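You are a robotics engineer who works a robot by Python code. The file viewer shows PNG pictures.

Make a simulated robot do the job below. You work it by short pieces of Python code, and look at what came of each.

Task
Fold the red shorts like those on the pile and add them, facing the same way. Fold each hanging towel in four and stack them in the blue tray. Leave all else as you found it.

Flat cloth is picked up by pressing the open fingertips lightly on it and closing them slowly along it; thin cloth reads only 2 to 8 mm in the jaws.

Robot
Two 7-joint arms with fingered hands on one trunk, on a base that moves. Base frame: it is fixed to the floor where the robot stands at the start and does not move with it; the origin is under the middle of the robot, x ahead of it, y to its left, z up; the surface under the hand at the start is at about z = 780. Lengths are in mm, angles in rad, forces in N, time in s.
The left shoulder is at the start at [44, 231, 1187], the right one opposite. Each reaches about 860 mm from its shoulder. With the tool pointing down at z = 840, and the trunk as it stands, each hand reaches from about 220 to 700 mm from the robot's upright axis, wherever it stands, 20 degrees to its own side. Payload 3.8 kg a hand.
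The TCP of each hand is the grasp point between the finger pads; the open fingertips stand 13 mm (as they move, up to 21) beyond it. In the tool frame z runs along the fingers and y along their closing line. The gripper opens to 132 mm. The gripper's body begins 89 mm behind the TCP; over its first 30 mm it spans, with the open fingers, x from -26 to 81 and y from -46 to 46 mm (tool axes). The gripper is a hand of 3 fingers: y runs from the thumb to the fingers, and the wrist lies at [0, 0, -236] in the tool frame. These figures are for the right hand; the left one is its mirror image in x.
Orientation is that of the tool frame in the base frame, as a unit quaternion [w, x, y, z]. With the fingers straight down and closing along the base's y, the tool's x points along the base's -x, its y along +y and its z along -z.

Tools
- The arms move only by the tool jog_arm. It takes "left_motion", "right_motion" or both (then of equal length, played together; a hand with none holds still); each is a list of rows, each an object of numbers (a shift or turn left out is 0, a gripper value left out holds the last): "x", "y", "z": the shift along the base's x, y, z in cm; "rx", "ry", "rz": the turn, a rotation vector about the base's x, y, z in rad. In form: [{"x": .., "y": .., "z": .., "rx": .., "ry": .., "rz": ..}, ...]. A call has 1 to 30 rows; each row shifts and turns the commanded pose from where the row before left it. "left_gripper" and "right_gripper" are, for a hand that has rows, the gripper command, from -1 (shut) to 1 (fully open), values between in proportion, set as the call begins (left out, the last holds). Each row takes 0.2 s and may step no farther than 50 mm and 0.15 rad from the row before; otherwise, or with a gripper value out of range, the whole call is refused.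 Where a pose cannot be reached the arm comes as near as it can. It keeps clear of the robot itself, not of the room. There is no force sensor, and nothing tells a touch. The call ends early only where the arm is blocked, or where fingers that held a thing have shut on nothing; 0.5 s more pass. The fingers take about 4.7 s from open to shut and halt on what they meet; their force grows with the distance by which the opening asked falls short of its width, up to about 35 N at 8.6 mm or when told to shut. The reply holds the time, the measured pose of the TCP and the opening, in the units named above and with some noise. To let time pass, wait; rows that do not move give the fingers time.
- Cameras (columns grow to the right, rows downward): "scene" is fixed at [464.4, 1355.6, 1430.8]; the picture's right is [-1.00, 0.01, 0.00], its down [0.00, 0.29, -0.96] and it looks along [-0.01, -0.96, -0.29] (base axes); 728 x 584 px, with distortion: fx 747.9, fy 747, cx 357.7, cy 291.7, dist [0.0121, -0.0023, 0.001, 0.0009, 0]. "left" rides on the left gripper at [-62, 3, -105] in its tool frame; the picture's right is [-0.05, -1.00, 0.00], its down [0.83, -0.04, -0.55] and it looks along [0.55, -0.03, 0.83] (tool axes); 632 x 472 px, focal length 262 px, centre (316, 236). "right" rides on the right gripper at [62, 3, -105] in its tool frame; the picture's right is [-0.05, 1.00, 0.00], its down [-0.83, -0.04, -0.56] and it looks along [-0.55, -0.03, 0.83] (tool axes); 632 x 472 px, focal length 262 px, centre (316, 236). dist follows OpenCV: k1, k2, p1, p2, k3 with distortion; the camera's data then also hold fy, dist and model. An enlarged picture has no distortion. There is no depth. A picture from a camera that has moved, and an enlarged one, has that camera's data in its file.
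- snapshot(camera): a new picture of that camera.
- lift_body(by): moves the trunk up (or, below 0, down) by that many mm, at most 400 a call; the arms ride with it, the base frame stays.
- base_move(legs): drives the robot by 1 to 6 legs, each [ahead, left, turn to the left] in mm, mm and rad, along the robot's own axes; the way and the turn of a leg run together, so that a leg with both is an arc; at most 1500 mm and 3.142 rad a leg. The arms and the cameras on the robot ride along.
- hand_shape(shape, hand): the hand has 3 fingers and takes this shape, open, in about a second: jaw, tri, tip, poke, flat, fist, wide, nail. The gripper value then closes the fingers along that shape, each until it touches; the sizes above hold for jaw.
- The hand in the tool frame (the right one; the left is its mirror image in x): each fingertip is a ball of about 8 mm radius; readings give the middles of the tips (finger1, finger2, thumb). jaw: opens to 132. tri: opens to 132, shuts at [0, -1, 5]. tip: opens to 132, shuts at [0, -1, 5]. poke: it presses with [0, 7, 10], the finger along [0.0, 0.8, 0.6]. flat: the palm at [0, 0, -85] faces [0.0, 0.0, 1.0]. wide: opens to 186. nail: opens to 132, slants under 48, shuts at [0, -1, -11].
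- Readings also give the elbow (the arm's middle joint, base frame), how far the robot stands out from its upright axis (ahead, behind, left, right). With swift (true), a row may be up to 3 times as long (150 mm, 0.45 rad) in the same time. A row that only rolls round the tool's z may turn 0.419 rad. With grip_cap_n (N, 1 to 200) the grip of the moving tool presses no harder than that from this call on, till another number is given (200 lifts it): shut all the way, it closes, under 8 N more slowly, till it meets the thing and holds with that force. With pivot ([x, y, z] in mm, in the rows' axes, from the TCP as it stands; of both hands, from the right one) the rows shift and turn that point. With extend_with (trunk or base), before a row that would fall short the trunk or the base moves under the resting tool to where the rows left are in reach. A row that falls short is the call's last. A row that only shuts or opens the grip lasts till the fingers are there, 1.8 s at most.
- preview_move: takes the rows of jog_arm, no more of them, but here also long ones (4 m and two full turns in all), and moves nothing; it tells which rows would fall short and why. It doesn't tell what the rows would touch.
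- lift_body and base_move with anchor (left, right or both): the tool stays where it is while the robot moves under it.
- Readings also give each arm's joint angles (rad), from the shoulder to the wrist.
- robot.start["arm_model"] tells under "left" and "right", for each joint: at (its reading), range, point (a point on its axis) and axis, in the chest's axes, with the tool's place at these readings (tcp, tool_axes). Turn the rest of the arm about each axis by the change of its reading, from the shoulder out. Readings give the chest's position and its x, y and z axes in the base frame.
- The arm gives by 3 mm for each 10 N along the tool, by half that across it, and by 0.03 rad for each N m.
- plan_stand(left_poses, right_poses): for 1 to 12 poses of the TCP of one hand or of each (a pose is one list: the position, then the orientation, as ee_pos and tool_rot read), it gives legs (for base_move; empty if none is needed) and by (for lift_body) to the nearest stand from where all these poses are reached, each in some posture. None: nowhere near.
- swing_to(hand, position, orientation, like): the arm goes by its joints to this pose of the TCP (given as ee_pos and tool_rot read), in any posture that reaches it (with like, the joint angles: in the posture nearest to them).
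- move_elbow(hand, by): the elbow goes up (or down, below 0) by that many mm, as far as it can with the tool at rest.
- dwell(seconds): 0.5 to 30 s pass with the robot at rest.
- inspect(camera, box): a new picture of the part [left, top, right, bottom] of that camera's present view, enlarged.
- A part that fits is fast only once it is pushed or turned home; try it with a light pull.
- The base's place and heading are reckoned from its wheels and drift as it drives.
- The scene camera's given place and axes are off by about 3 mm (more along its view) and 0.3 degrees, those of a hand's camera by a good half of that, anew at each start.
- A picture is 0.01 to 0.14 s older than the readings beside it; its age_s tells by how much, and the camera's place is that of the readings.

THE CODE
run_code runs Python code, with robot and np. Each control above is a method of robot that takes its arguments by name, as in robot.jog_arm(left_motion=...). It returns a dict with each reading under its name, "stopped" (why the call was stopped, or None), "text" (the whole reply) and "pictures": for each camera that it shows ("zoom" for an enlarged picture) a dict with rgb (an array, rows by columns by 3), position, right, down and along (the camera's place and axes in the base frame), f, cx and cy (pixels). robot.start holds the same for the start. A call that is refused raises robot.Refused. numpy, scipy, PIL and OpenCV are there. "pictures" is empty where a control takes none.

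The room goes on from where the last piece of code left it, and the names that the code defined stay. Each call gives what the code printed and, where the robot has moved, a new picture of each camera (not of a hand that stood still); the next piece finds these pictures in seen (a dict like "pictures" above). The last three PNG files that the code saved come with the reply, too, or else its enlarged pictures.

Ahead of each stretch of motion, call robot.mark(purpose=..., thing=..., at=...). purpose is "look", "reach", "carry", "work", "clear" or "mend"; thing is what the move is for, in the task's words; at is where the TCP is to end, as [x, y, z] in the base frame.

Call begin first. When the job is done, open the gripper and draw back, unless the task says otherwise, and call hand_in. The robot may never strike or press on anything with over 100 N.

Request:
begin()

```text
The code runs in /workdir/runs/start0.
t: 0.0
left_ee_pos: [472.8, 182.4, 1282.1]
left_tool_rot: [-0.003, 0.004, 1.0, 0.001]
left_opening: 132.0
left_shape: jaw
left_fingertips: [[-12.0, 74.0, 5.0], [12.1, 74.1, 4.5], [-0.4, -75.6, 4.0]]
left_joint angles: [2.712, 0.979, -2.011, 1.197, -0.74, 1.81, -0.942]
left_elbow: [233.2, 335.0, 1427.9]
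right_ee_pos: [418.3, -137.6, 1281.7]
right_tool_rot: [-0.004, 0.001, 1.0, 0.001]
right_opening: 132.0
right_shape: jaw
right_fingertips: [[11.1, 73.8, 4.8], [-11.8, 74.6, 5.3], [0.3, -74.9, 4.1]]
right_joint angles: [2.866, -0.237, 2.089, 1.41, 0.986, 2.011, 0.988]
right_elbow: [187.0, -13.0, 1378.9]
trunk travel left (down, up): [-453.0, 29.0]
robot x, y, heading: [-1.7, -2.5, -0.001]
stands out: [560.0, 280.0, 410.0, 310.0]
chest position: [6.7, -0.1, 1157.8]
chest axes: [[0.968, 0.0, -0.2508], [0.0, 1.0, 0.0], [0.2508, 0.0, 0.968]]
at 0 s; pictures: scene, right, left
```

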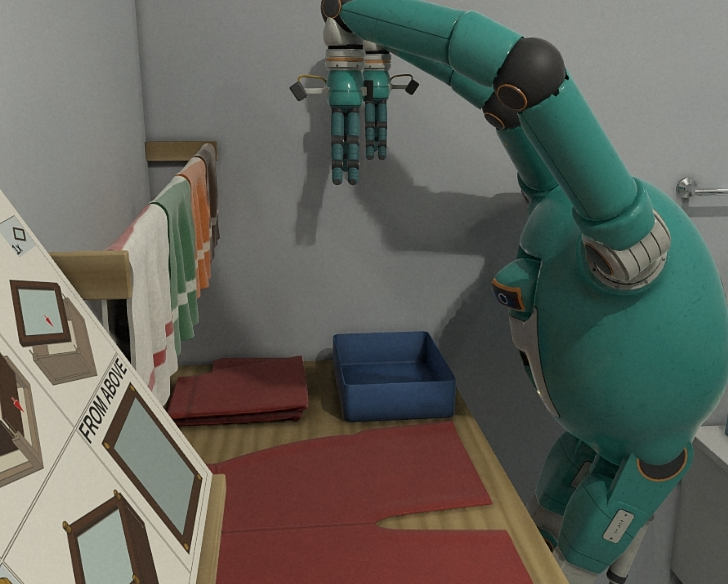

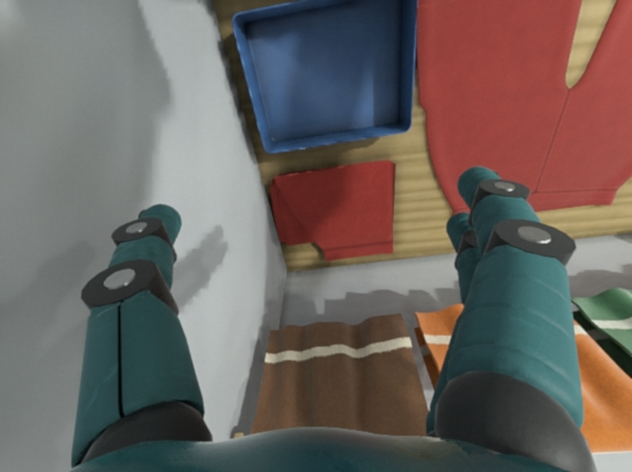

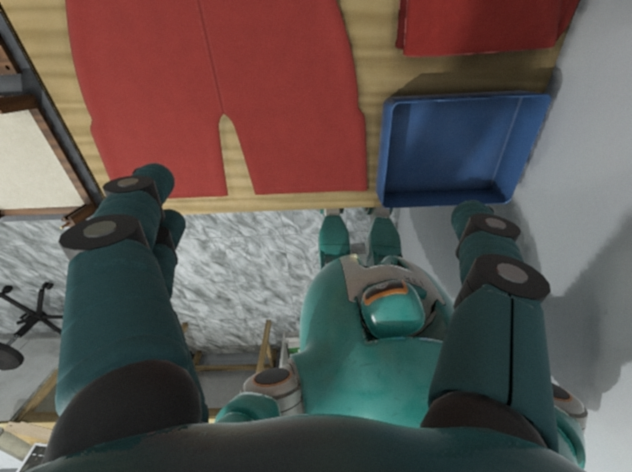

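```python
import json
from PIL import Image
s=robot.start
print(s.keys())
print(json.dumps(s['arm_model'],default=str))
for k,p in s['pictures'].items():
    print(k,{a:(b if a!='rgb' else b.shape) for a,b in p.items()})
r=robot.inspect(camera='scene',box=[80,120,320,440])
print(r['text'])
r=robot.inspect(camera='scene',box=[150,320,350,450])
r=robot.inspect(camera='scene',box=[150,380,580,584])
```

```text
dict_keys(['stopped', 'text', 't', 'left_ee_pos', 'left_tool_rot', 'left_opening', 'left_shape', 'left_fingertips', 'left_joint angles', 'left_elbow', 'right_ee_pos', 'right_tool_rot', 'right_opening', 'right_shape', 'right_fingertips', 'right_joint angles', 'right_elbow', 'trunk travel left (down, up)', 'robot x, y, heading', 'stands out', 'chest position', 'chest axes', 'pictures', 'arm_model'])
{"left": {"at": [2.71154, 0.97965, -2.01062, 1.19782, -0.74072, 1.8106, -0.94248], "range": [[-1.15192, 2.96706], [-0.40143, 2.56563], [-2.56563, 2.56563], [0.03491, 2.51327], [-2.86234, 2.86234], [-2.00713, 2.00713], [-3.00197, 3.00197]], "point": [[20.0, 173.9, 0.0], [28.5, 231.4, 37.2], [59.9, 269.3, 120.5], [151.5, 334.8, 318.3], [220.3, 299.0, 380.9], [361.9, 182.2, 466.3], [375.4, 182.3, 413.0]], "axis": [[0.0, -0.9553, -0.2955], [-0.9089, -0.1232, 0.3983], [-0.3243, -0.3916, -0.8611], [0.7109, 0.4997, -0.4949], [-0.6994, 0.5768, -0.4221], [0.5749, 0.8049, 0.1473], [-0.2464, -0.0014, 0.9692]], "slides": [false, false, false, false, false, false, false], "tcp": [420.1, 182.6, 237.3], "tool_axes": [[-0.9692, 0.007, -0.2464], [0.0065, 1.0, 0.0031], [0.2464, 0.0014, -0.9692]]}, "right": {"at": [2.86513, -0.23736, 2.08916, 1.4097, 0.98681, 2.00975, 0.98768], "range": [[-1.15192, 2.96706], [-0.40143, 2.56563], [-2.56563, 2.56563], [0.03491, 2.51327], [-2.86234, 2.86234], [-2.00713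, 2.00713], [-3.00197, 3.00197]], "point": [[20.0, -173.9, 0.0], [25.6, -231.1, 38.2], [48.3, -160.2, 100.0], [118.8, -13.2, 258.8], [182.6, -36.5, 331.8], [309.7, -137.9, 452.4], [323.1, -137.8, 399.1]], "axis": [[0.0, -0.9553, 0.2955], [0.962, -0.0806, -0.2607], [0.2344, 0.7332, 0.6383], [0.7665, 0.2644, -0.5853], [0.6278, -0.5008, 0.5959], [0.5357, 0.8334, 0.136], [0.2443, 0.0011, -0.9697]], "slides": [false, false, false, false, false, false, false], "tcp": [367.4, -137.6, 223.2], "tool_axes": [[-0.9697, 0.0025, -0.2443], [0.0021, 1.0, 0.0017], [0.2443, 0.0011, -0.9697]]}}
scene {'position': array([ 464.4, 1355.6, 1430.8]), 'right': array([-1.    ,  0.0058,  0.    ]), 'down': array([ 0.0017,  0.2872, -0.9579]), 'along': array([-0.0055, -0.9578, -0.2872]), 'f': 747.9, 'cx': 357.7, 'cy': 291.7, 'fy': 747.0, 'dist': array([ 0.0121, -0.0023,  0.001 ,  0.0009,  0.    ]), 'model': 'radial', 'age_s': 0.062, 'rgb': (584, 728, 3)}
right {'position': array([ 356.6, -134.1, 1387.1]), 'right': array([ 0.0541,  0.9985, -0.0015]), 'down': array([ 0.8337, -0.0443,  0.5504]), 'along': array([ 0.5495, -0.0311, -0.835 ]), 'f': 261.6, 'cx': 316.0, 'cy': 236.0, 'age_s': 0.027, 'rgb': (472, 632, 3)}
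left {'position': array([ 534.4,  185.7, 1386.1]), 'right': array([ 4.52e-02, -9.99e-01,  7.00e-04]), 'down': array([-0.8287, -0.0371,  0.5584]), 'along': array([-0.5578, -0.0259, -0.8295]), 'f': 261.6, 'cx': 316.0, 'cy': 236.0, 'age_s': 0.045, 'rgb': (472, 632, 3)}
1.81 times; it has an f, cx and cy of its own
at 0 s; pictures: 002_zoom.png, 003_zoom.png, 004_zoom.png
```

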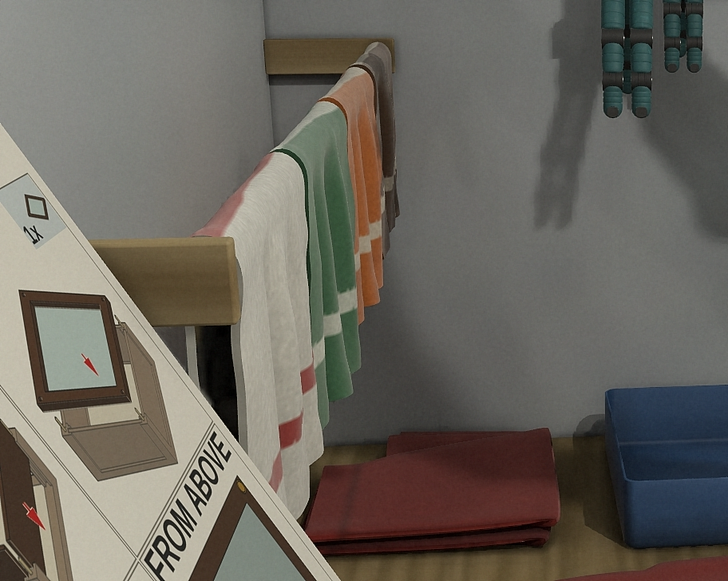

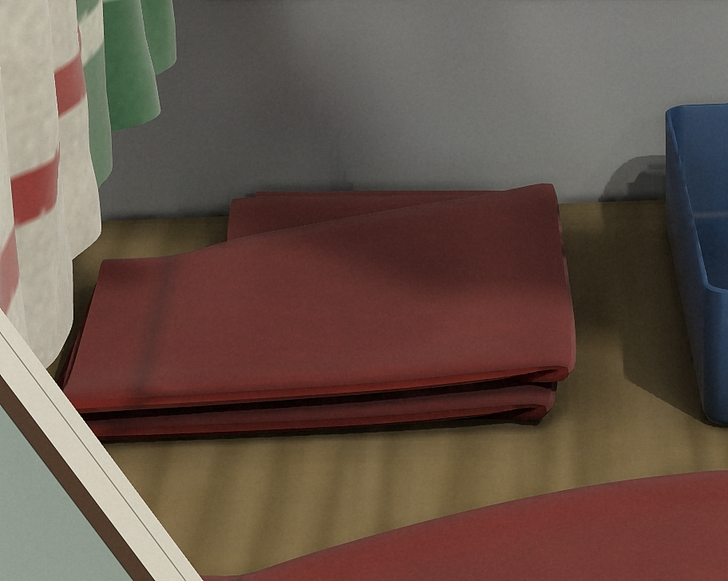

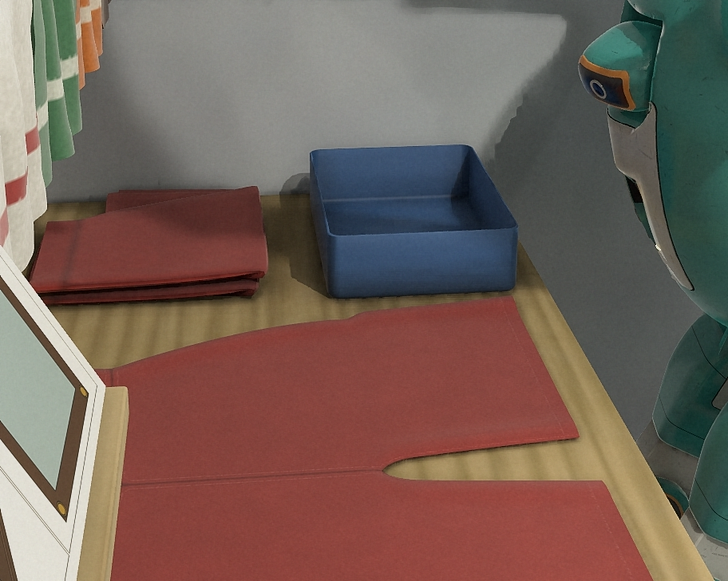

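```python
import cv2
from scipy.spatial.transform import Rotation as Rot
def proj(p,P):
    P=np.atleast_2d(np.array(P,float)); d=P-p['position']
    z=d@p['along']; x=d@p['right']/z; y=d@p['down']/z
    if 'dist' in p and p.get('dist') is not None:
        k1,k2,p1,p2,k3=p['dist']; r2=x*x+y*y
        rad=1+k1*r2+k2*r2*r2+k3*r2**3
        x,y=x*rad+2*p1*x*y+p2*(r2+2*x*x), y*rad+p1*(r2+2*y*y)+2*p2*x*y
    u=p['cx']+p['f']*x; v=p['cy']+p.get('fy',p['f'])*y
    u[z<=1]=-1e4
    return np.stack([u,v],1)
def ray(p,u,v):
    x=(u-p['cx'])/p['f']; y=(v-p['cy'])/p.get('fy',p['f'])
    if p.get('dist') is not None:
        K=np.eye(3); x,y=cv2.undistortPoints(np.array([[[x,y]]],float),K,np.array(p['dist']))[0,0]
    d=p['along']+x*p['right']+y*p['down']
    return d/np.linalg.norm(d)
def onz(p,u,v,z=780):
    d=ray(p,u,v); return p['position']+d*(z-p['position'][2])/d[2]
def onx(p,u,v,x):
    d=ray(p,u,v); return p['position']+d*(x-p['position'][0])/d[0]
def tri(*obs):
    A=np.zeros((3,3));b=np.zeros(3)
    for p,u,v in obs:
        d=ray(p,u,v);M=np.eye(3)-np.outer(d,d);A+=M;b+=M@p['position']
    X=np.linalg.solve(A,b)
    return X,[round(float(np.linalg.norm(np.cross(X-p['position'],ray(p,u,v)))),1) for p,u,v in obs]
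def ortho(p,z=780,xr=(150,850),yr=(-600,650),s=0.8,grid=100,name=None):
    # up = +x, left=+y
    xs=np.arange(xr[1],xr[0],-1/s); ys=np.arange(yr[1],yr[0],-1/s)
    X,Y=np.meshgrid(xs,ys,indexing='ij')
    uv=proj(p,np.stack([X.ravel(),Y.ravel(),np.full(X.size,z)],1)).astype(np.float32)
    im=cv2.remap(p['rgb'],uv[:,0].reshape(X.shape),uv[:,1].reshape(X.shape),cv2.INTER_CUBIC)
    im=np.ascontiguousarray(im)
    if grid:
        ov=im.copy()
        for x in range(int(np.ceil(xr[0]/grid))*grid,xr[1]+1,grid):
            r=int(round((xr[1]-x)*s)); cv2.line(ov,(0,r),(im.shape[1],r),(255,255,0),1)
        for y in range(int(np.ceil(yr[0]/grid))*grid,yr[1]+1,grid):
            c=int(round((yr[1]-y)*s)); cv2.line(ov,(c,0),(c,im.shape[0]),(255,255,0),1)
        im=cv2.addWeighted(im,0.7,ov,0.3,0)
        for x in range(int(np.ceil(xr[0]/grid))*grid,xr[1]+1,grid):
            cv2.putText(im,str(x),(2,int((xr[1]-x)*s)-2),0,0.4,(255,255,255),1)
        for y in range(int(np.ceil(yr[0]/grid))*grid,yr[1]+1,grid):
            cv2.putText(im,str(y),(int((yr[1]-y)*s)+2,12),0,0.4,(255,255,255),1)
    if name: Image.fromarray(im).save(name)
    return im
np.set_printoptions(precision=3,suppress=True)
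P0=s['pictures']
for k in P0: ortho(P0[k],name=f'o_{k}.png')
```

```text
at 0 s; pictures: o_scene.png, o_right.png, o_left.png
```

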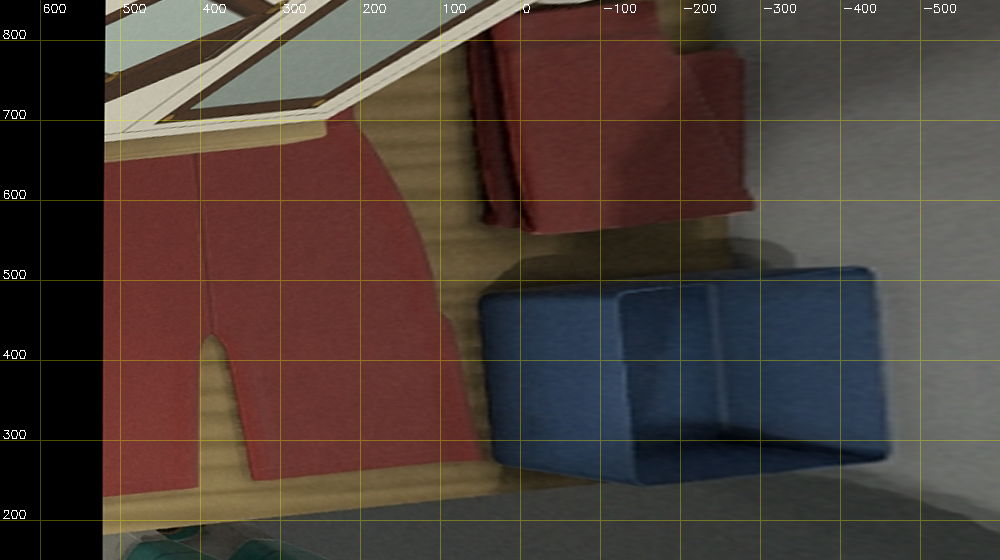

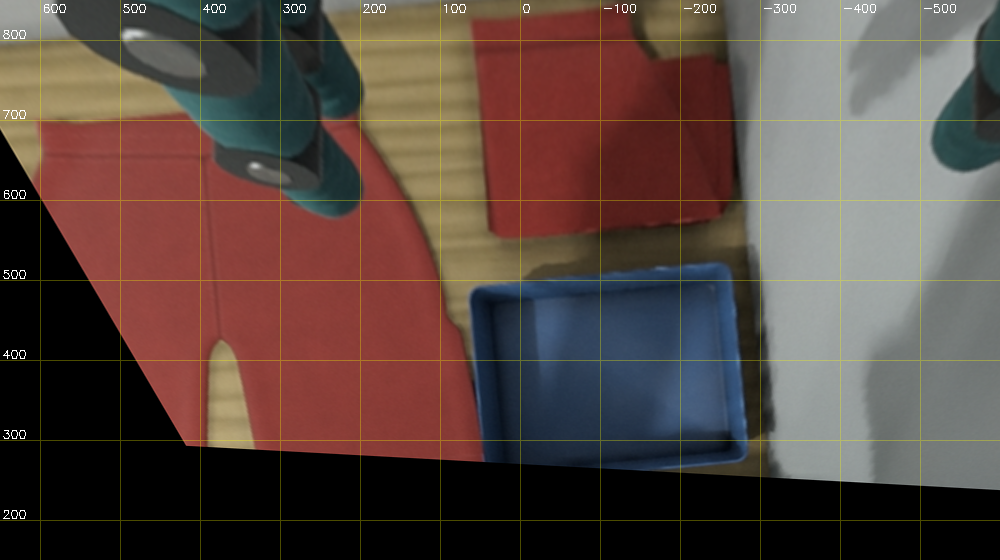

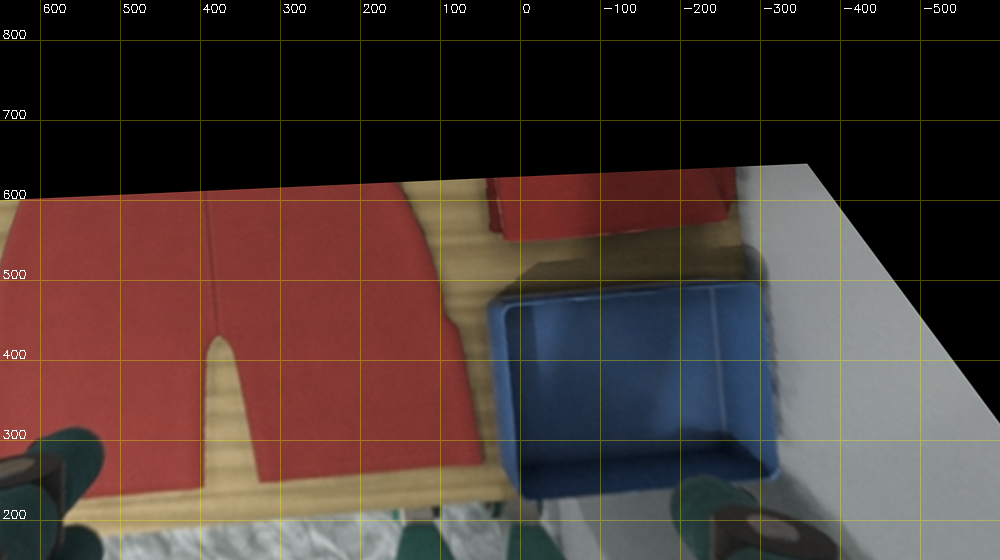

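```python
zp=robot.inspect(camera='right',box=[250,140,430,275])['pictures']['zoom']
zt=robot.inspect(camera='right',box=[230,240,632,472])['pictures']['zoom']
zs=robot.inspect(camera='right',box=[380,0,632,260])['pictures']['zoom']
```

```text
at 0 s; pictures: 005_zoom.png, 006_zoom.png, 007_zoom.png
```

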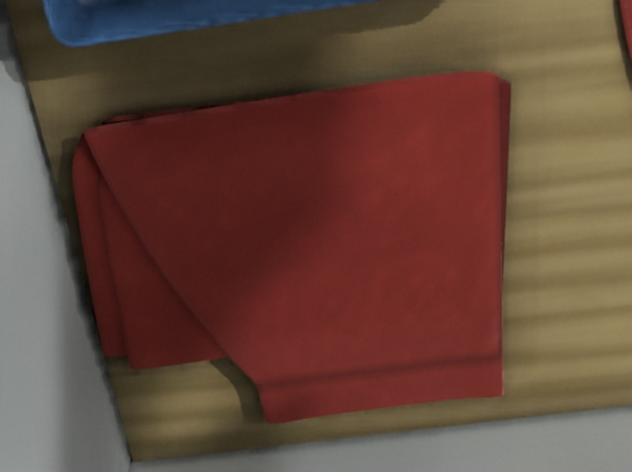

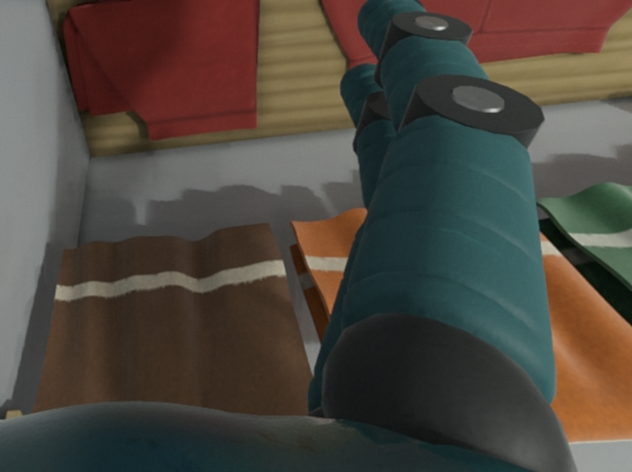

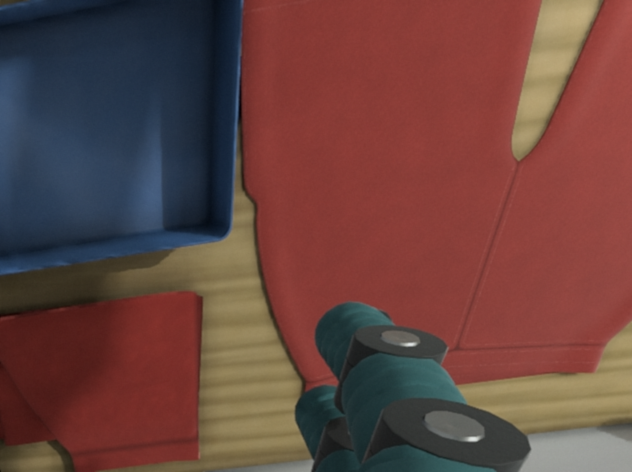

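```python
zl1=robot.inspect(camera='left',box=[0,0,316,236])['pictures']['zoom']
zl2=robot.inspect(camera='left',box=[380,0,600,100])['pictures']['zoom']
zs2=robot.inspect(camera='scene',box=[240,345,330,430])['pictures']['zoom']
```

```text
at 0 s; pictures: 008_zoom.png, 009_zoom.png, 010_zoom.png
```

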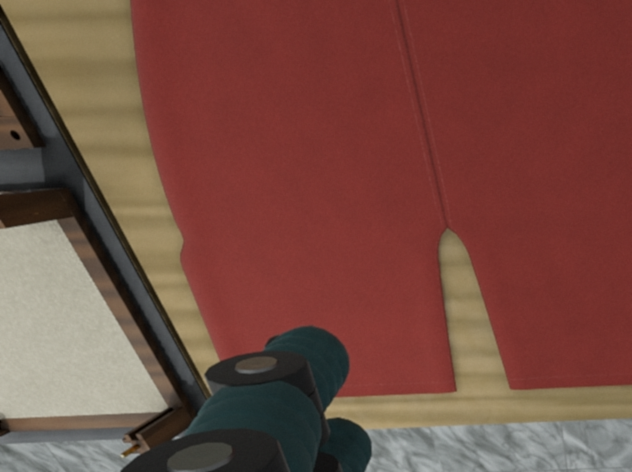

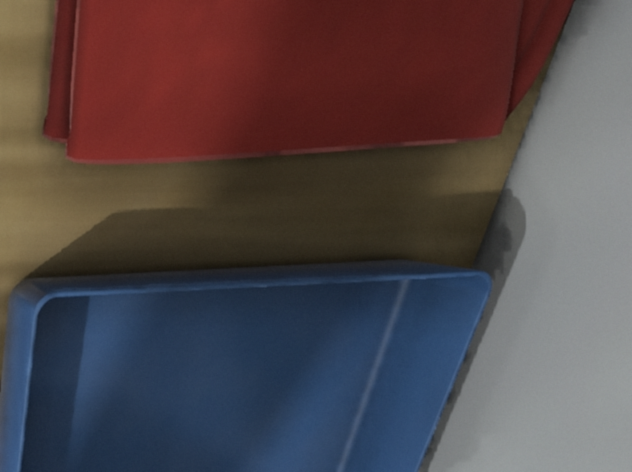

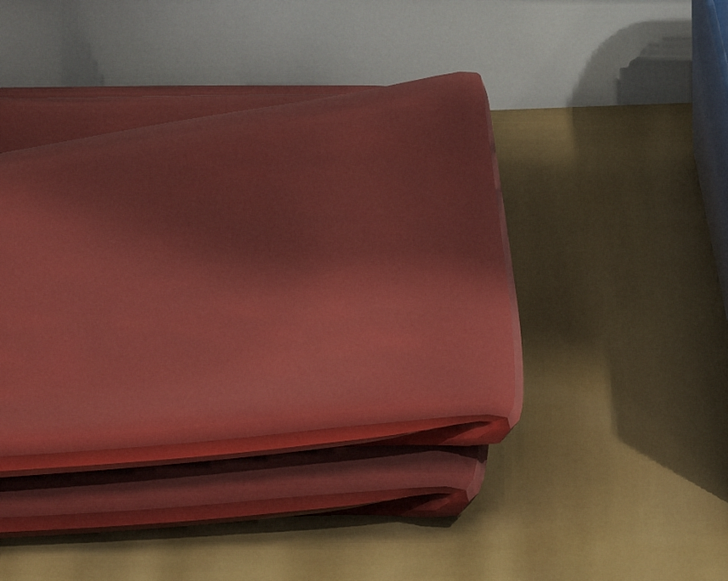

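```python
zs3=robot.inspect(camera='scene',box=[160,345,250,435])['pictures']['zoom']
Image.fromarray(zs3['rgb']).save('a.png')
ortho(zp,z=810,xr=(500,900),yr=(-350,150),s=2,grid=50,name='b.png')
a=ortho(P0['left'],z=782,xr=(100,900),yr=(-350,1000),s=0.8,grid=100,name='c.png')
```

```text
at 0 s; pictures: a.png, b.png, c.png
```

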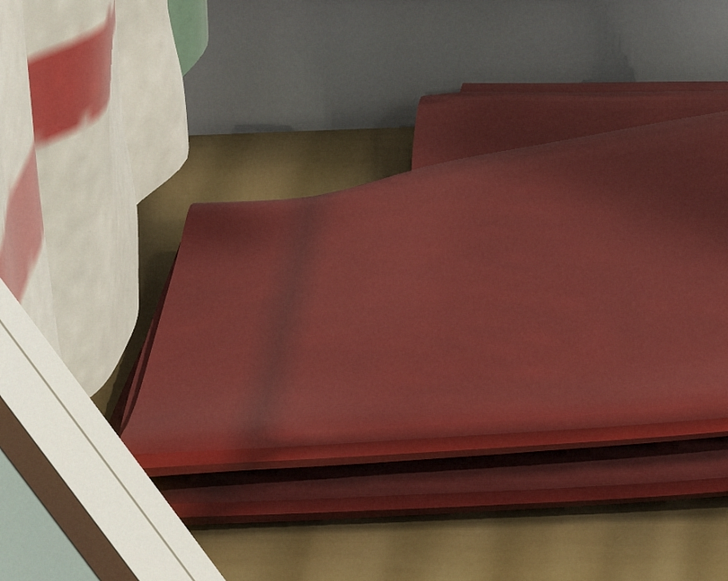

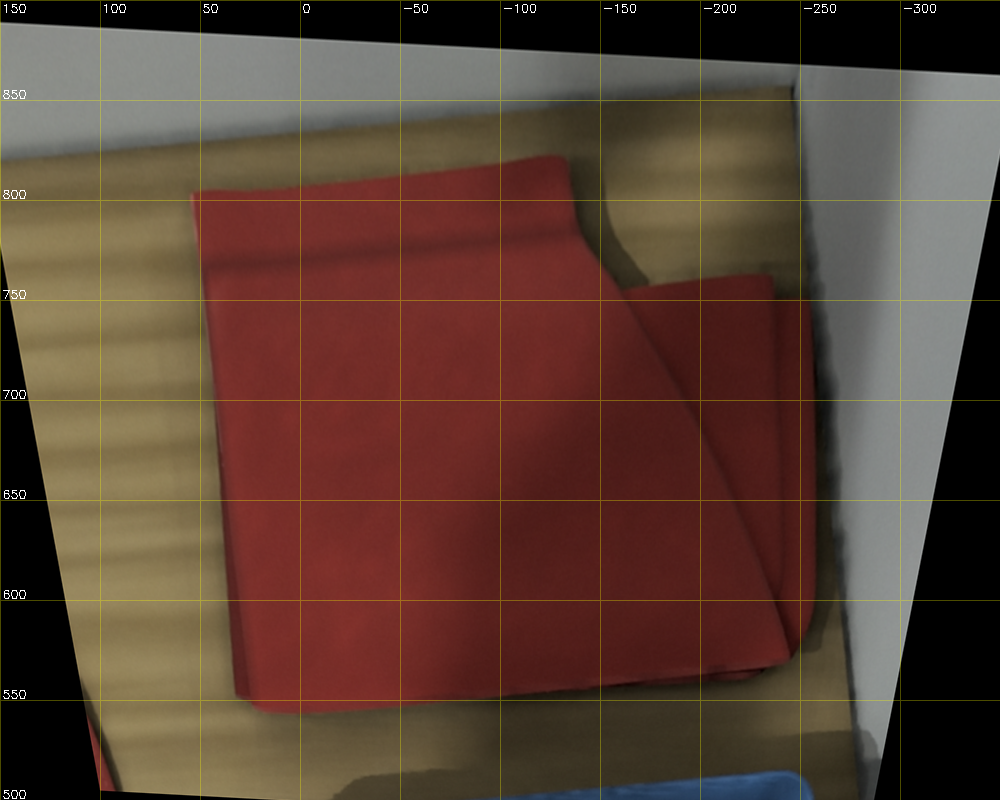

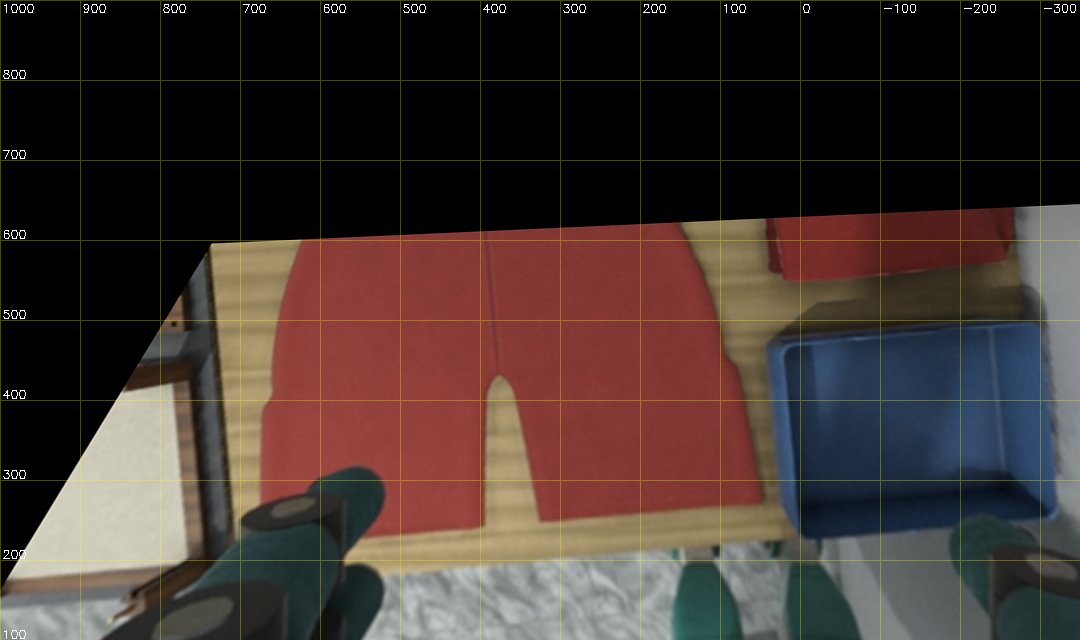

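```python
za=robot.inspect(camera='scene',box=[130,125,240,300])['pictures']['zoom']
zb=robot.inspect(camera='scene',box=[80,190,230,420])['pictures']['zoom']
zc=robot.inspect(camera='scene',box=[320,320,470,430])['pictures']['zoom']
```

```text
at 0 s; pictures: 012_zoom.png, 013_zoom.png, 014_zoom.png
```

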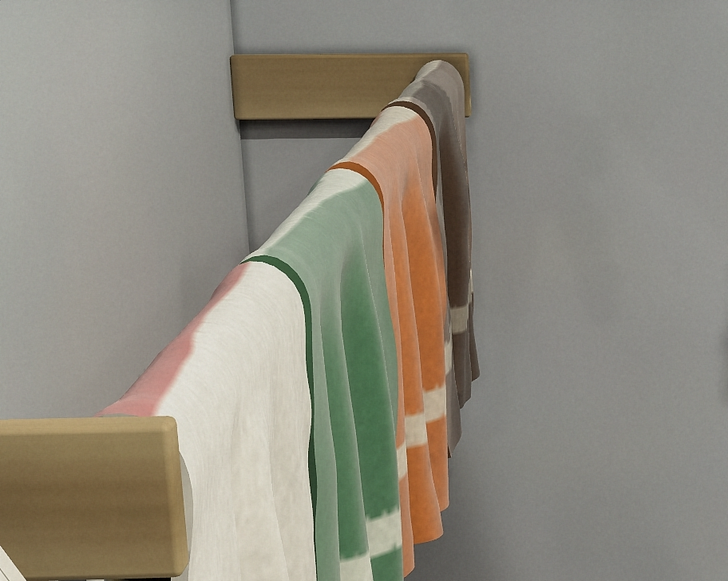

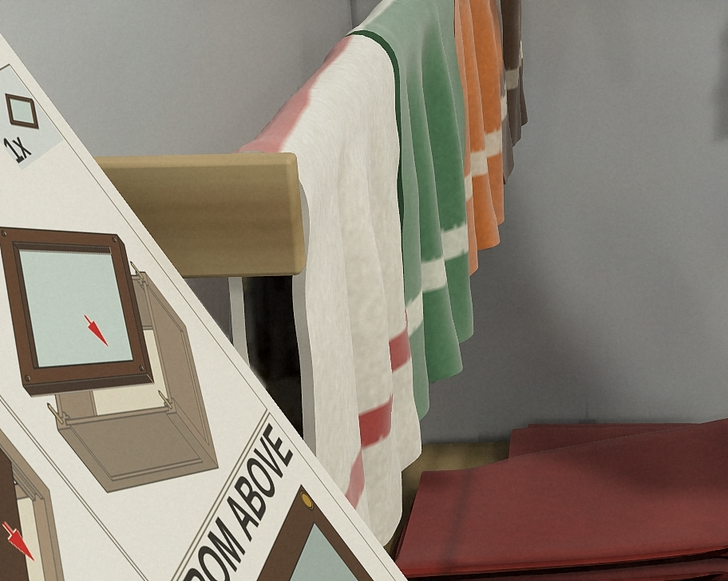

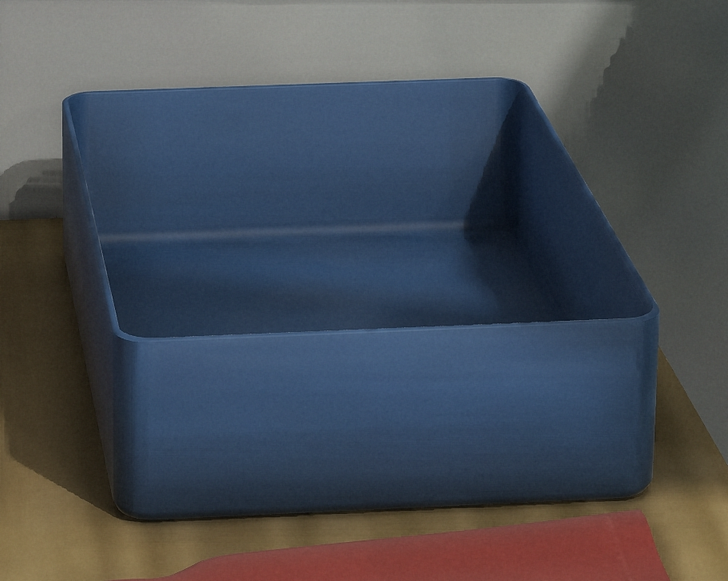

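```python
S,R,L=P0['scene'],P0['right'],P0['left']
print('crotch',tri((S,377,523),(R,568,89),(L,224,114)))
print('hem R outer',tri((S,452,421),(L,367,191)))
print('hem R inner',tri((S,491,504),(L,255,194)))
print('hem L inner',tri((S,508,530),(L,228,196)))
print('tray far-left rim',tri((zc,120,338),(R,408,130),(L,386,101)))
print('tray far-right rim',tri((zc,68,95),(R,268,152),(L,550,96)))
print('tray near-right rim',tri((zc,522,80),(R,234,17),(L,510,201)))
print('tray near-left rim',tri((zc,656,314),(L,383,204)))
print('pile near-left top',tri((zs2,510,420),(zp,492,72),(zl2,70,160)))
print('pile near-right top',tri((zs2,478,72),(zp,86,133),(zl2,503,135)))
print('pile waist right',tri((zs3,192,204),(zp,268,422)))
print('pile hem right top',tri((zs3,421,96),(zp,133,368)))
print('pile hem right low',tri((zs3,463,83),(zp,108,357)))
print('brown bot right',tri((za,479,376),(zt,63,250)))
print('brown bot left',tri((za,449,455),(zt,270,224)))
print('orange bot right',tri((za,449,510),(zt,291,221)))
print('brown stripe right',tri((za,473,270),(zt,56,300)))
for n,(p,u,v) in dict(cornerback=(zp,131,461),back2=(zp,632,407),back3=(zt,632,98),wall1=(zp,0,0),wall2=(zp,10,0),front1=(L,160,214),front2=(L,370,207),left1=(zl1,0,0),left2=(zl1,208,395),waistL=(zs,597,372),waistR=(zs,306,389),bandL=(zs,607,340),seam=(zs,460,348)).items():
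    print(n,onz(p,u,v,781))
```

```text
crotch (array([429.026, 377.678, 774.099]), [0.9, 1.2, 0.5])
hem R outer (array([271.802,  45.757, 778.927]), [3.7, 3.7])
hem R inner (array([247.69 , 327.154, 775.382]), [2.2, 2.2])
hem L inner (array([236.67 , 396.586, 774.996]), [0.3, 0.3])
tray far-left rim (array([477.859,  45.096, 847.72 ]), [6.2, 7.4, 8.3])
tray far-right rim (array([ 503.088, -240.718,  850.343]), [5.8, 2.2, 3.8])
tray near-right rim (array([ 291.116, -262.383,  851.194]), [4.0, 3.2, 2.3])
tray near-left rim (array([268.919,  20.566, 851.843]), [0.6, 0.6])
pile near-left top (array([551.48 ,  22.809, 797.455]), [5.4, 2.3, 3.3])
pile near-right top (array([ 577.864, -246.934,  797.93 ]), [5.9, 2.2, 4.8])
pile waist right (array([ 838.281, -131.342,  793.498]), [3.0, 3.0])
pile hem right top (array([ 781.112, -237.994,  788.975]), [3.3, 3.3])
pile hem right low (array([ 770.125, -257.04 ,  786.698]), [2.7, 2.7])
brown bot right (array([ 758.498, -240.643, 1078.159]), [4.6, 4.6])
brown bot left (array([ 731.409,   -4.576, 1080.618]), [1.1, 1.1])
orange bot right (array([ 733.615,   23.721, 1063.515]), [8.2, 8.2])
brown stripe right (array([ 755.791, -237.828, 1145.717]), [0.5, 0.5])
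cornerback [ 881.638 -251.856  781.   ]
back2 [844.596 173.257 781.   ]
back3 [795.421 713.093 781.   ]
wall1 [ 491.023 -290.929  781.   ]
wall2 [ 491.366 -284.543  781.   ]
front1 [178.975 581.074 781.   ]
front2 [224.399  30.902 781.   ]
left1 [595.724 736.468 781.   ]
left2 [221.008 709.147 781.   ]
waistL [700.517 609.562 781.   ]
waistR [706.289 205.155 781.   ]
bandL [651.406 595.666 781.   ]
seam [652.732 401.274 781.   ]
at 0 s; pictures: none, as the robot has not moved
```

```python
TH=np.radians(4.95)
U=np.array([np.cos(TH),np.sin(TH),0]);V=np.array([-np.sin(TH),np.cos(TH),0]);Z=np.array([0,0,1.])
RT=np.stack([U,V,Z],1)
def toT(P): return np.array(P,float)@RT
def toB(P): return np.array(P,float)@RT.T
def onu(p,a,b,u):
    d=ray(p,a,b); o=p['position']; return toT(o+d*(u-o@U)/(d@U))
def onv(p,a,b,v):
    d=ray(p,a,b); o=p['position']; return toT(o+d*(v-o@V)/(d@V))
print('far bracket',[onv(za,*q,-315) for q in [(231,55),(469,54),(470,117),(237,120),(440,61)]])
print('brown left top',onv(za,402,102,-68),'orange left top',onv(za,350,163,197),'green left top',onv(za,262,256,462))
for u in (740,745,750,755):
    print(u,onu(za,440,61,u),onu(za,402,102,u),onu(za,350,163,u),onu(za,262,256,u),onu(zb,270,153,u))
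print('near bracket',[onv(zb,*q,730) for q in [(297,153),(304,273),(229,278),(243,278),(293,278),(303,278)]])
def orthoT(p,z=780,ur=(150,900),vr=(-400,800),s=0.8,grid=100,name=None,plane='z'):
    a=np.arange(ur[1],ur[0],-1/s); b=np.arange(vr[1],vr[0],-1/s)
    A,B=np.meshgrid(a,b,indexing='ij')
    if plane=='z': Pt=np.stack([A.ravel(),B.ravel(),np.full(A.size,z)],1)
    elif plane=='u': Pt=np.stack([np.full(A.size,z),B.ravel(),A.ravel()],1)
    else: Pt=np.stack([B.ravel(),np.full(A.size,z),A.ravel()],1)
    uv=proj(p,toB(Pt)).astype(np.float32)
    im=np.ascontiguousarray(cv2.remap(p['rgb'],uv[:,0].reshape(A.shape),uv[:,1].reshape(A.shape),cv2.INTER_CUBIC))
    if grid:
        ov=im.copy()
        xs=range(int(np.ceil(ur[0]/grid))*grid,ur[1]+1,grid); ys=range(int(np.ceil(vr[0]/grid))*grid,vr[1]+1,grid)
        for x in xs: r=int(round((ur[1]-x)*s)); cv2.line(ov,(0,r),(im.shape[1],r),(255,255,0),1)
        for y in ys: c=int(round((vr[1]-y)*s)); cv2.line(ov,(c,0),(c,im.shape[0]),(255,255,0),1)
        im=cv2.addWeighted(im,0.72,ov,0.28,0)
        for x in xs: cv2.putText(im,str(x),(2,int((ur[1]-x)*s)-2),0,0.4,(255,255,255),1)
        for y in ys: cv2.putText(im,str(y),(int((vr[1]-y)*s)+2,12),0,0.4,(255,255,255),1)
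    if name: Image.fromarray(im).save(name)
    return im
a=orthoT(R,778,name='a.png',s=0.9);a=orthoT(L,778,name='b.png',s=0.9)
a=orthoT(R,730,ur=(950,1350),vr=(-400,800),plane='u',name='c.png',s=0.9)
```

```text
far bracket [array([ 877.072, -315.   , 1282.481]), array([ 728.554, -315.   , 1281.834]), array([ 730.05 , -315.   , 1242.037]), array([ 876.594, -315.   , 1241.73 ]), array([ 747.03 , -315.   , 1277.601])]
brown left top [ 743.151  -68.    1279.173] orange left top [ 735.872  197.    1281.999] green left top [ 729.994  462.    1286.489]
740 [ 740.    -246.731 1284.035] [ 740.     -41.433 1282.095] [ 740.     167.581 1278.067] [ 740.     405.538 1276.885] [ 740.     612.953 1267.152]
745 [ 745.    -295.283 1279.459] [ 745.     -83.585 1277.459] [ 745.     131.947 1273.305] [ 745.     377.323 1272.086] [ 745.     591.205 1262.049]
750 [ 750.    -343.836 1274.883] [ 750.    -125.737 1272.822] [ 750.      96.312 1268.543] [ 750.     349.108 1267.287] [ 750.     569.457 1256.947]
755 [ 755.    -392.389 1270.307] [ 755.    -167.888 1268.185] [ 755.      60.677 1263.781] [ 755.     320.892 1262.488] [ 755.     547.708 1251.844]
near bracket [array([ 704.982,  730.   , 1294.433]), array([ 706.162,  730.   , 1255.766]), array([ 729.207,  730.   , 1254.784]), array([ 724.944,  730.   , 1254.661]), array([ 709.671,  730.   , 1254.223]), array([ 706.608,  730.   , 1254.135])]
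at 0 s; pictures: a.png, b.png, c.png
```

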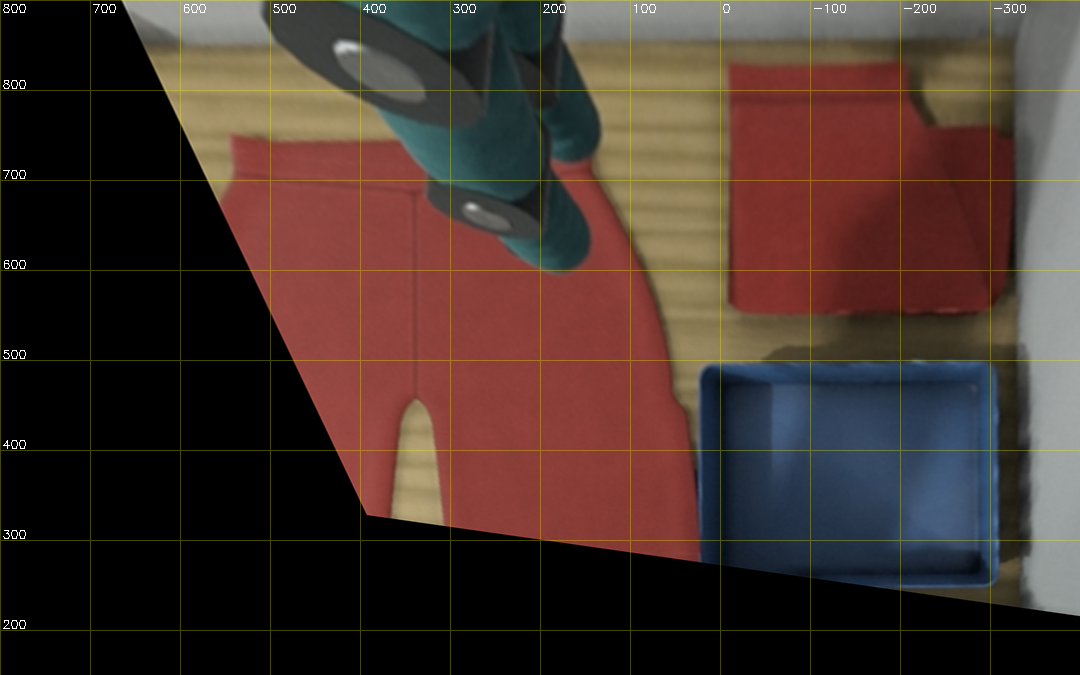

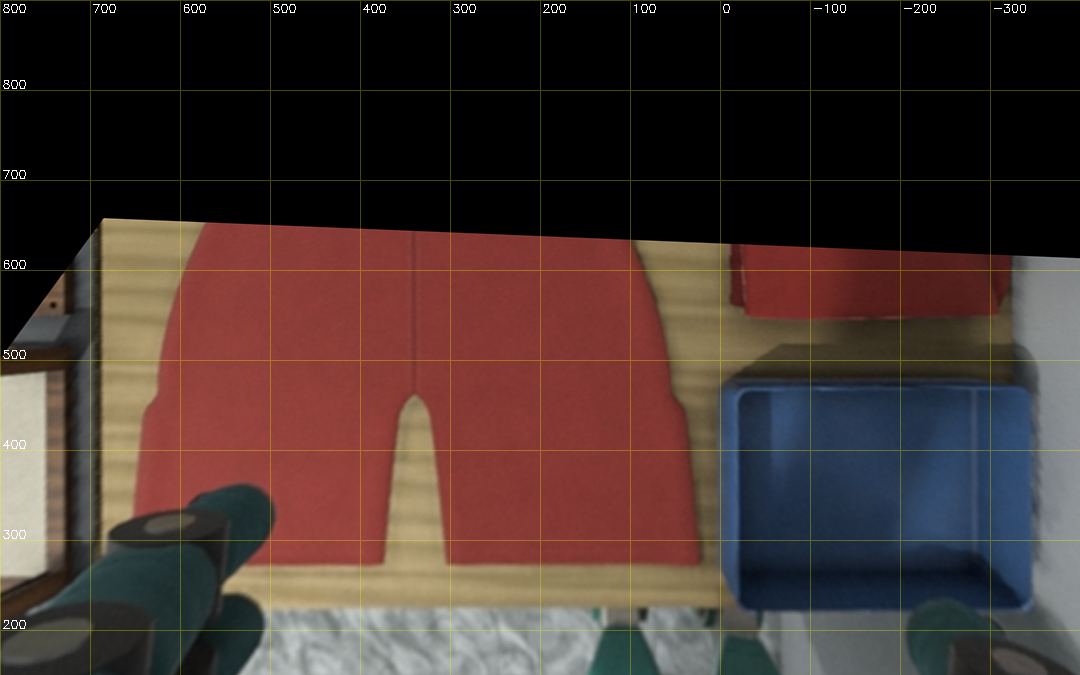

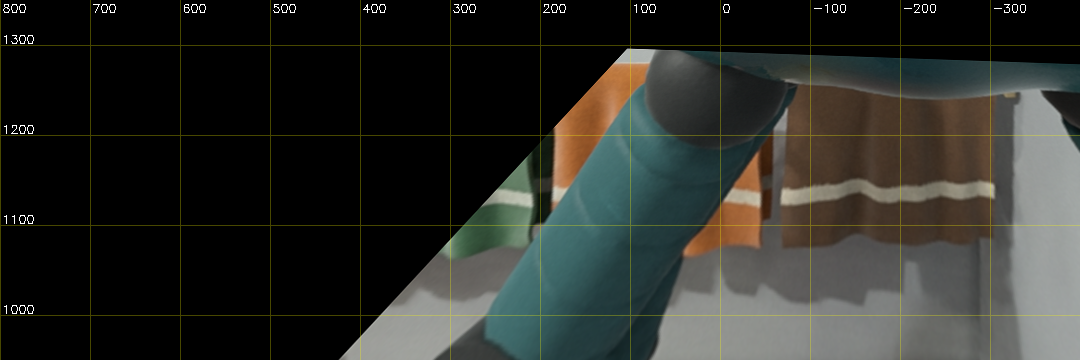

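```python
a=orthoT(S,0,ur=(300,1500),vr=(-400,900),plane='v',name='a.png',s=0.7)
zr=robot.inspect(camera='left',box=[250,180,470,400])['pictures']['zoom']
Image.fromarray(zr['rgb']).save('b.png')
def quat(Rm):
    q=Rot.from_matrix(Rm).as_quat(); return [float(q[3]),float(q[0]),float(q[1]),float(q[2])]
def mat(q): return Rot.from_quat([q[1],q[2],q[3],q[0]]).as_matrix()
R0=np.diag([-1.,1,-1])
def ori(yaw=0,pitch=0,roll=0):
    # yaw about z (deg), then pitch (fingers toward +u) and roll (fingers toward +v), table axes
    return RT@Rot.from_rotvec([np.radians(roll),0,0]).as_matrix()@Rot.from_rotvec([0,-np.radians(pitch),0]).as_matrix()@Rot.from_rotvec([0,0,np.radians(yaw)]).as_matrix()@R0
def pose(p,Rm): return [float(x) for x in toB(p)]+quat(Rm)
print(robot.plan_stand(left_poses=[pose([290,630,790],ori()),pose([290,50,790],ori())],right_poses=[pose([700,525,790],ori()),pose([700,150,790],ori())]))
print(robot.plan_stand(right_poses=[pose([290,630,790],ori()),pose([290,50,790],ori())],left_poses=[pose([700,525,790],ori()),pose([700,150,790],ori())]))
```

```text
{'stopped': None, 'text': 'legs: None\nby: None', 'legs': None, 'by': None, 'pictures': {}}
{'stopped': None, 'text': 'legs: None\nby: None', 'legs': None, 'by': None, 'pictures': {}}
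at 0 s; pictures: scene, a.png, b.png
```

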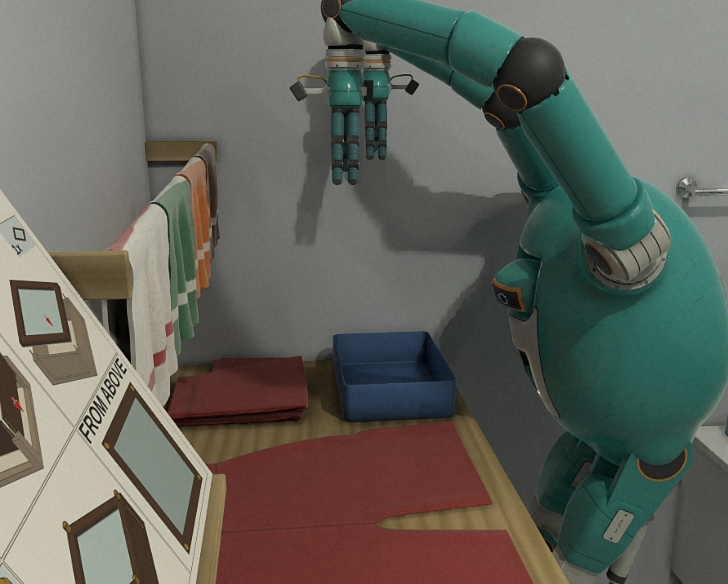

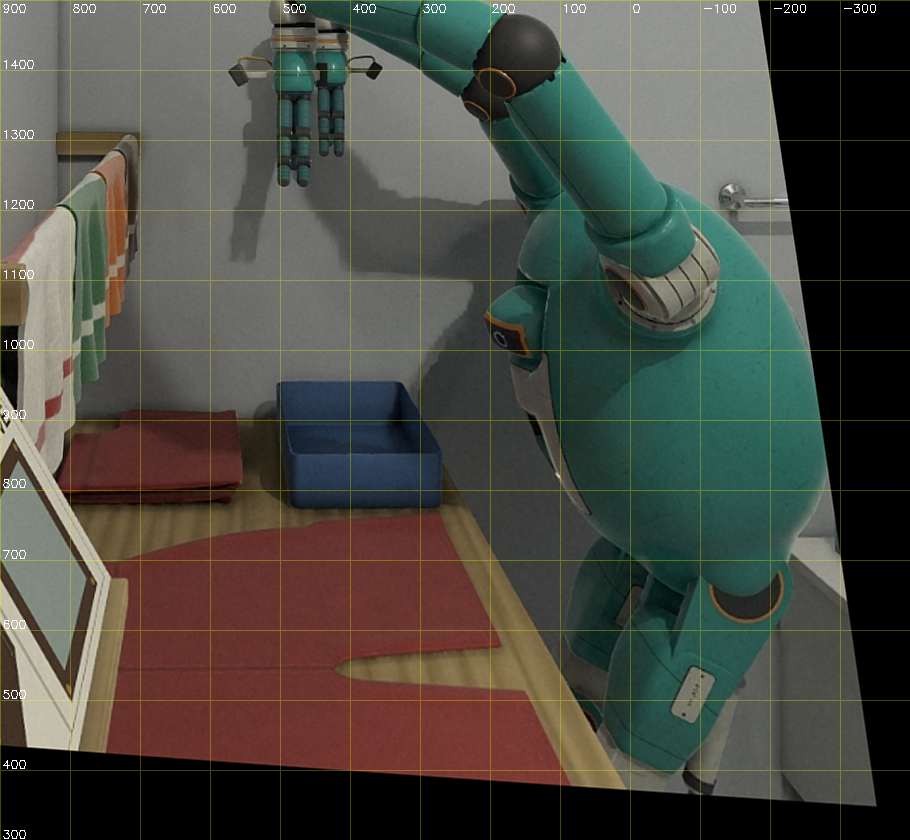

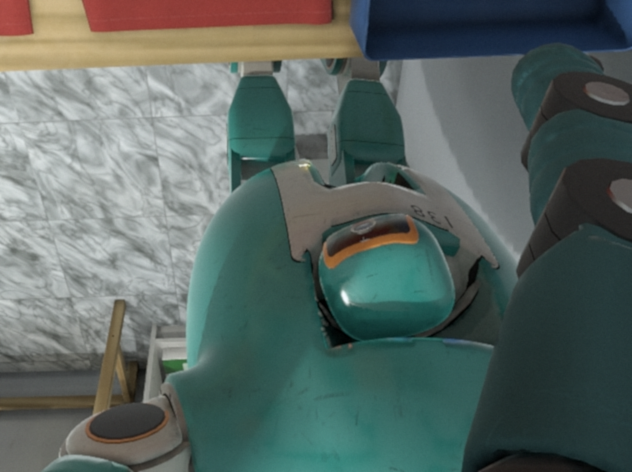

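```python
from scipy.optimize import least_squares
AM=s['arm_model']
def rod(a,t):
    K=np.array([[0,-a[2],a[1]],[a[2],0,-a[0]],[-a[1],a[0],0]]); return np.eye(3)+np.sin(t)*K+(1-np.cos(t))*K@K
MOD={}
for h in AM:
    m=AM[h]; ax=np.array(m['axis'],float); ax/=np.linalg.norm(ax,axis=1)[:,None]
    ta=np.array(m['tool_axes'],float).T
    uu,_,vv=np.linalg.svd(ta)
    MOD[h]=dict(at=np.array(m['at']),ax=ax,pt=np.array(m['point'],float),tcp=np.array(m['tcp'],float),R=uu@vv,rg=np.array(m['range']))
def chest(r): return np.array(r['chest position'],float),np.array(r['chest axes'],float).T
def fk(h,q,ch):
    m=MOD[h]; Rm=np.eye(3); t=np.zeros(3); pts=[]
    for i in range(7):
        pts.append(Rm@m['pt'][i]+t)
        Ri=rod(m['ax'][i],q[i]-m['at'][i]); ti=m['pt'][i]-Ri@m['pt'][i]
        t=Rm@ti+t; Rm=Rm@Ri
    cp,cR=ch
    return cp+cR@(Rm@m['tcp']+t), cR@Rm@m['R'], cp+np.array(pts)@cR.T
def ik(h,p,Rm,ch,q0,w=0.5,elb=None):
    m=MOD[h]; lo=m['rg'][:,0]+0.02; hi=m['rg'][:,1]-0.02
    q0=np.clip(q0,lo+1e-4,hi-1e-4)
    def f(q):
        a,b,pts=fk(h,q,ch)
        return np.concatenate([a-p,200*Rot.from_matrix(b@Rm.T).as_rotvec(),w*(q-q0)])
    r=least_squares(f,q0,bounds=(lo,hi),max_nfev=60)
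    e=f(r.x); return r.x,np.linalg.norm(e[:3]),np.linalg.norm(e[3:6])/200
CH0=chest(s)
for h in ('left','right'):
    a,b,pts=fk(h,s[h+'_joint angles'],CH0); print(a,quat(b),pts)
a=orthoT(L,0,ur=(-1500,100),vr=(-500,1800),name='a.png',s=0.45,grid=200)
zf=robot.inspect(camera='left',box=[0,200,330,447])['pictures']['zoom']
Image.fromarray(zf['rgb']).save('b.png')
for u in (500,600,650,700,750):
    print(u,robot.plan_stand(left_poses=[pose([u,525,790],ori())])['text'].replace('\n',' '), '|', robot.plan_stand(right_poses=[pose([u,150,790],ori())])['text'].replace('\n',' '))
```

```text
[ 472.99   182.174 1282.377] [-0.0019346535738567468, 0.0032141556052416955, 0.9999929052671189, 0.0003401980620011633] [[  26.06   173.8   1152.784]
 [  43.61   231.299 1186.668]
 [  94.891  269.137 1259.463]
 [ 233.149  334.49  1428.034]
 [ 315.431  298.705 1471.419]
 [ 473.923  181.941 1518.646]
 [ 473.661  182.003 1463.666]]
[ 417.839 -137.751 1282.082] [-0.0036342593314849453, 0.0016934401218857897, 0.9999916090994007, 0.0008403275888391452] [[  26.06  -174.    1152.784]
 [  41.046 -231.199 1188.366]
 [  78.467 -160.316 1242.554]
 [ 186.408  -13.361 1378.743]
 [ 266.42   -36.708 1433.466]
 [ 419.598 -138.187 1518.418]
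 [ 419.172 -138.056 1463.463]]
500 legs: [] by: -100.0 | legs: [[75.0, 75.0, 0.0]] by: -100.0
600 legs: [[75.0, 75.0, 0.0]] by: -100.0 | legs: [[75.0, 75.0, 0.0], [0.0, 0.0, 0.262]] by: -100.0
650 legs: [[150.0, 150.0, 0.0]] by: 0.0 | legs: [[150.0, 150.0, 0.0], [0.0, 0.0, 0.262]] by: 0.0
700 legs: [[150.0, 225.0, 0.0]] by: 0.0 | legs: [[150.0, 150.0, 0.0], [0.0, 0.0, 0.524]] by: 0.0
750 legs: [[150.0, 225.0, 0.0], [0.0, 0.0, -0.262]] by: 0.0 | legs: [[150.0, 225.0, 0.0], [0.0, 0.0, 0.524]] by: 0.0
at 0 s; pictures: scene, a.png, b.png
```

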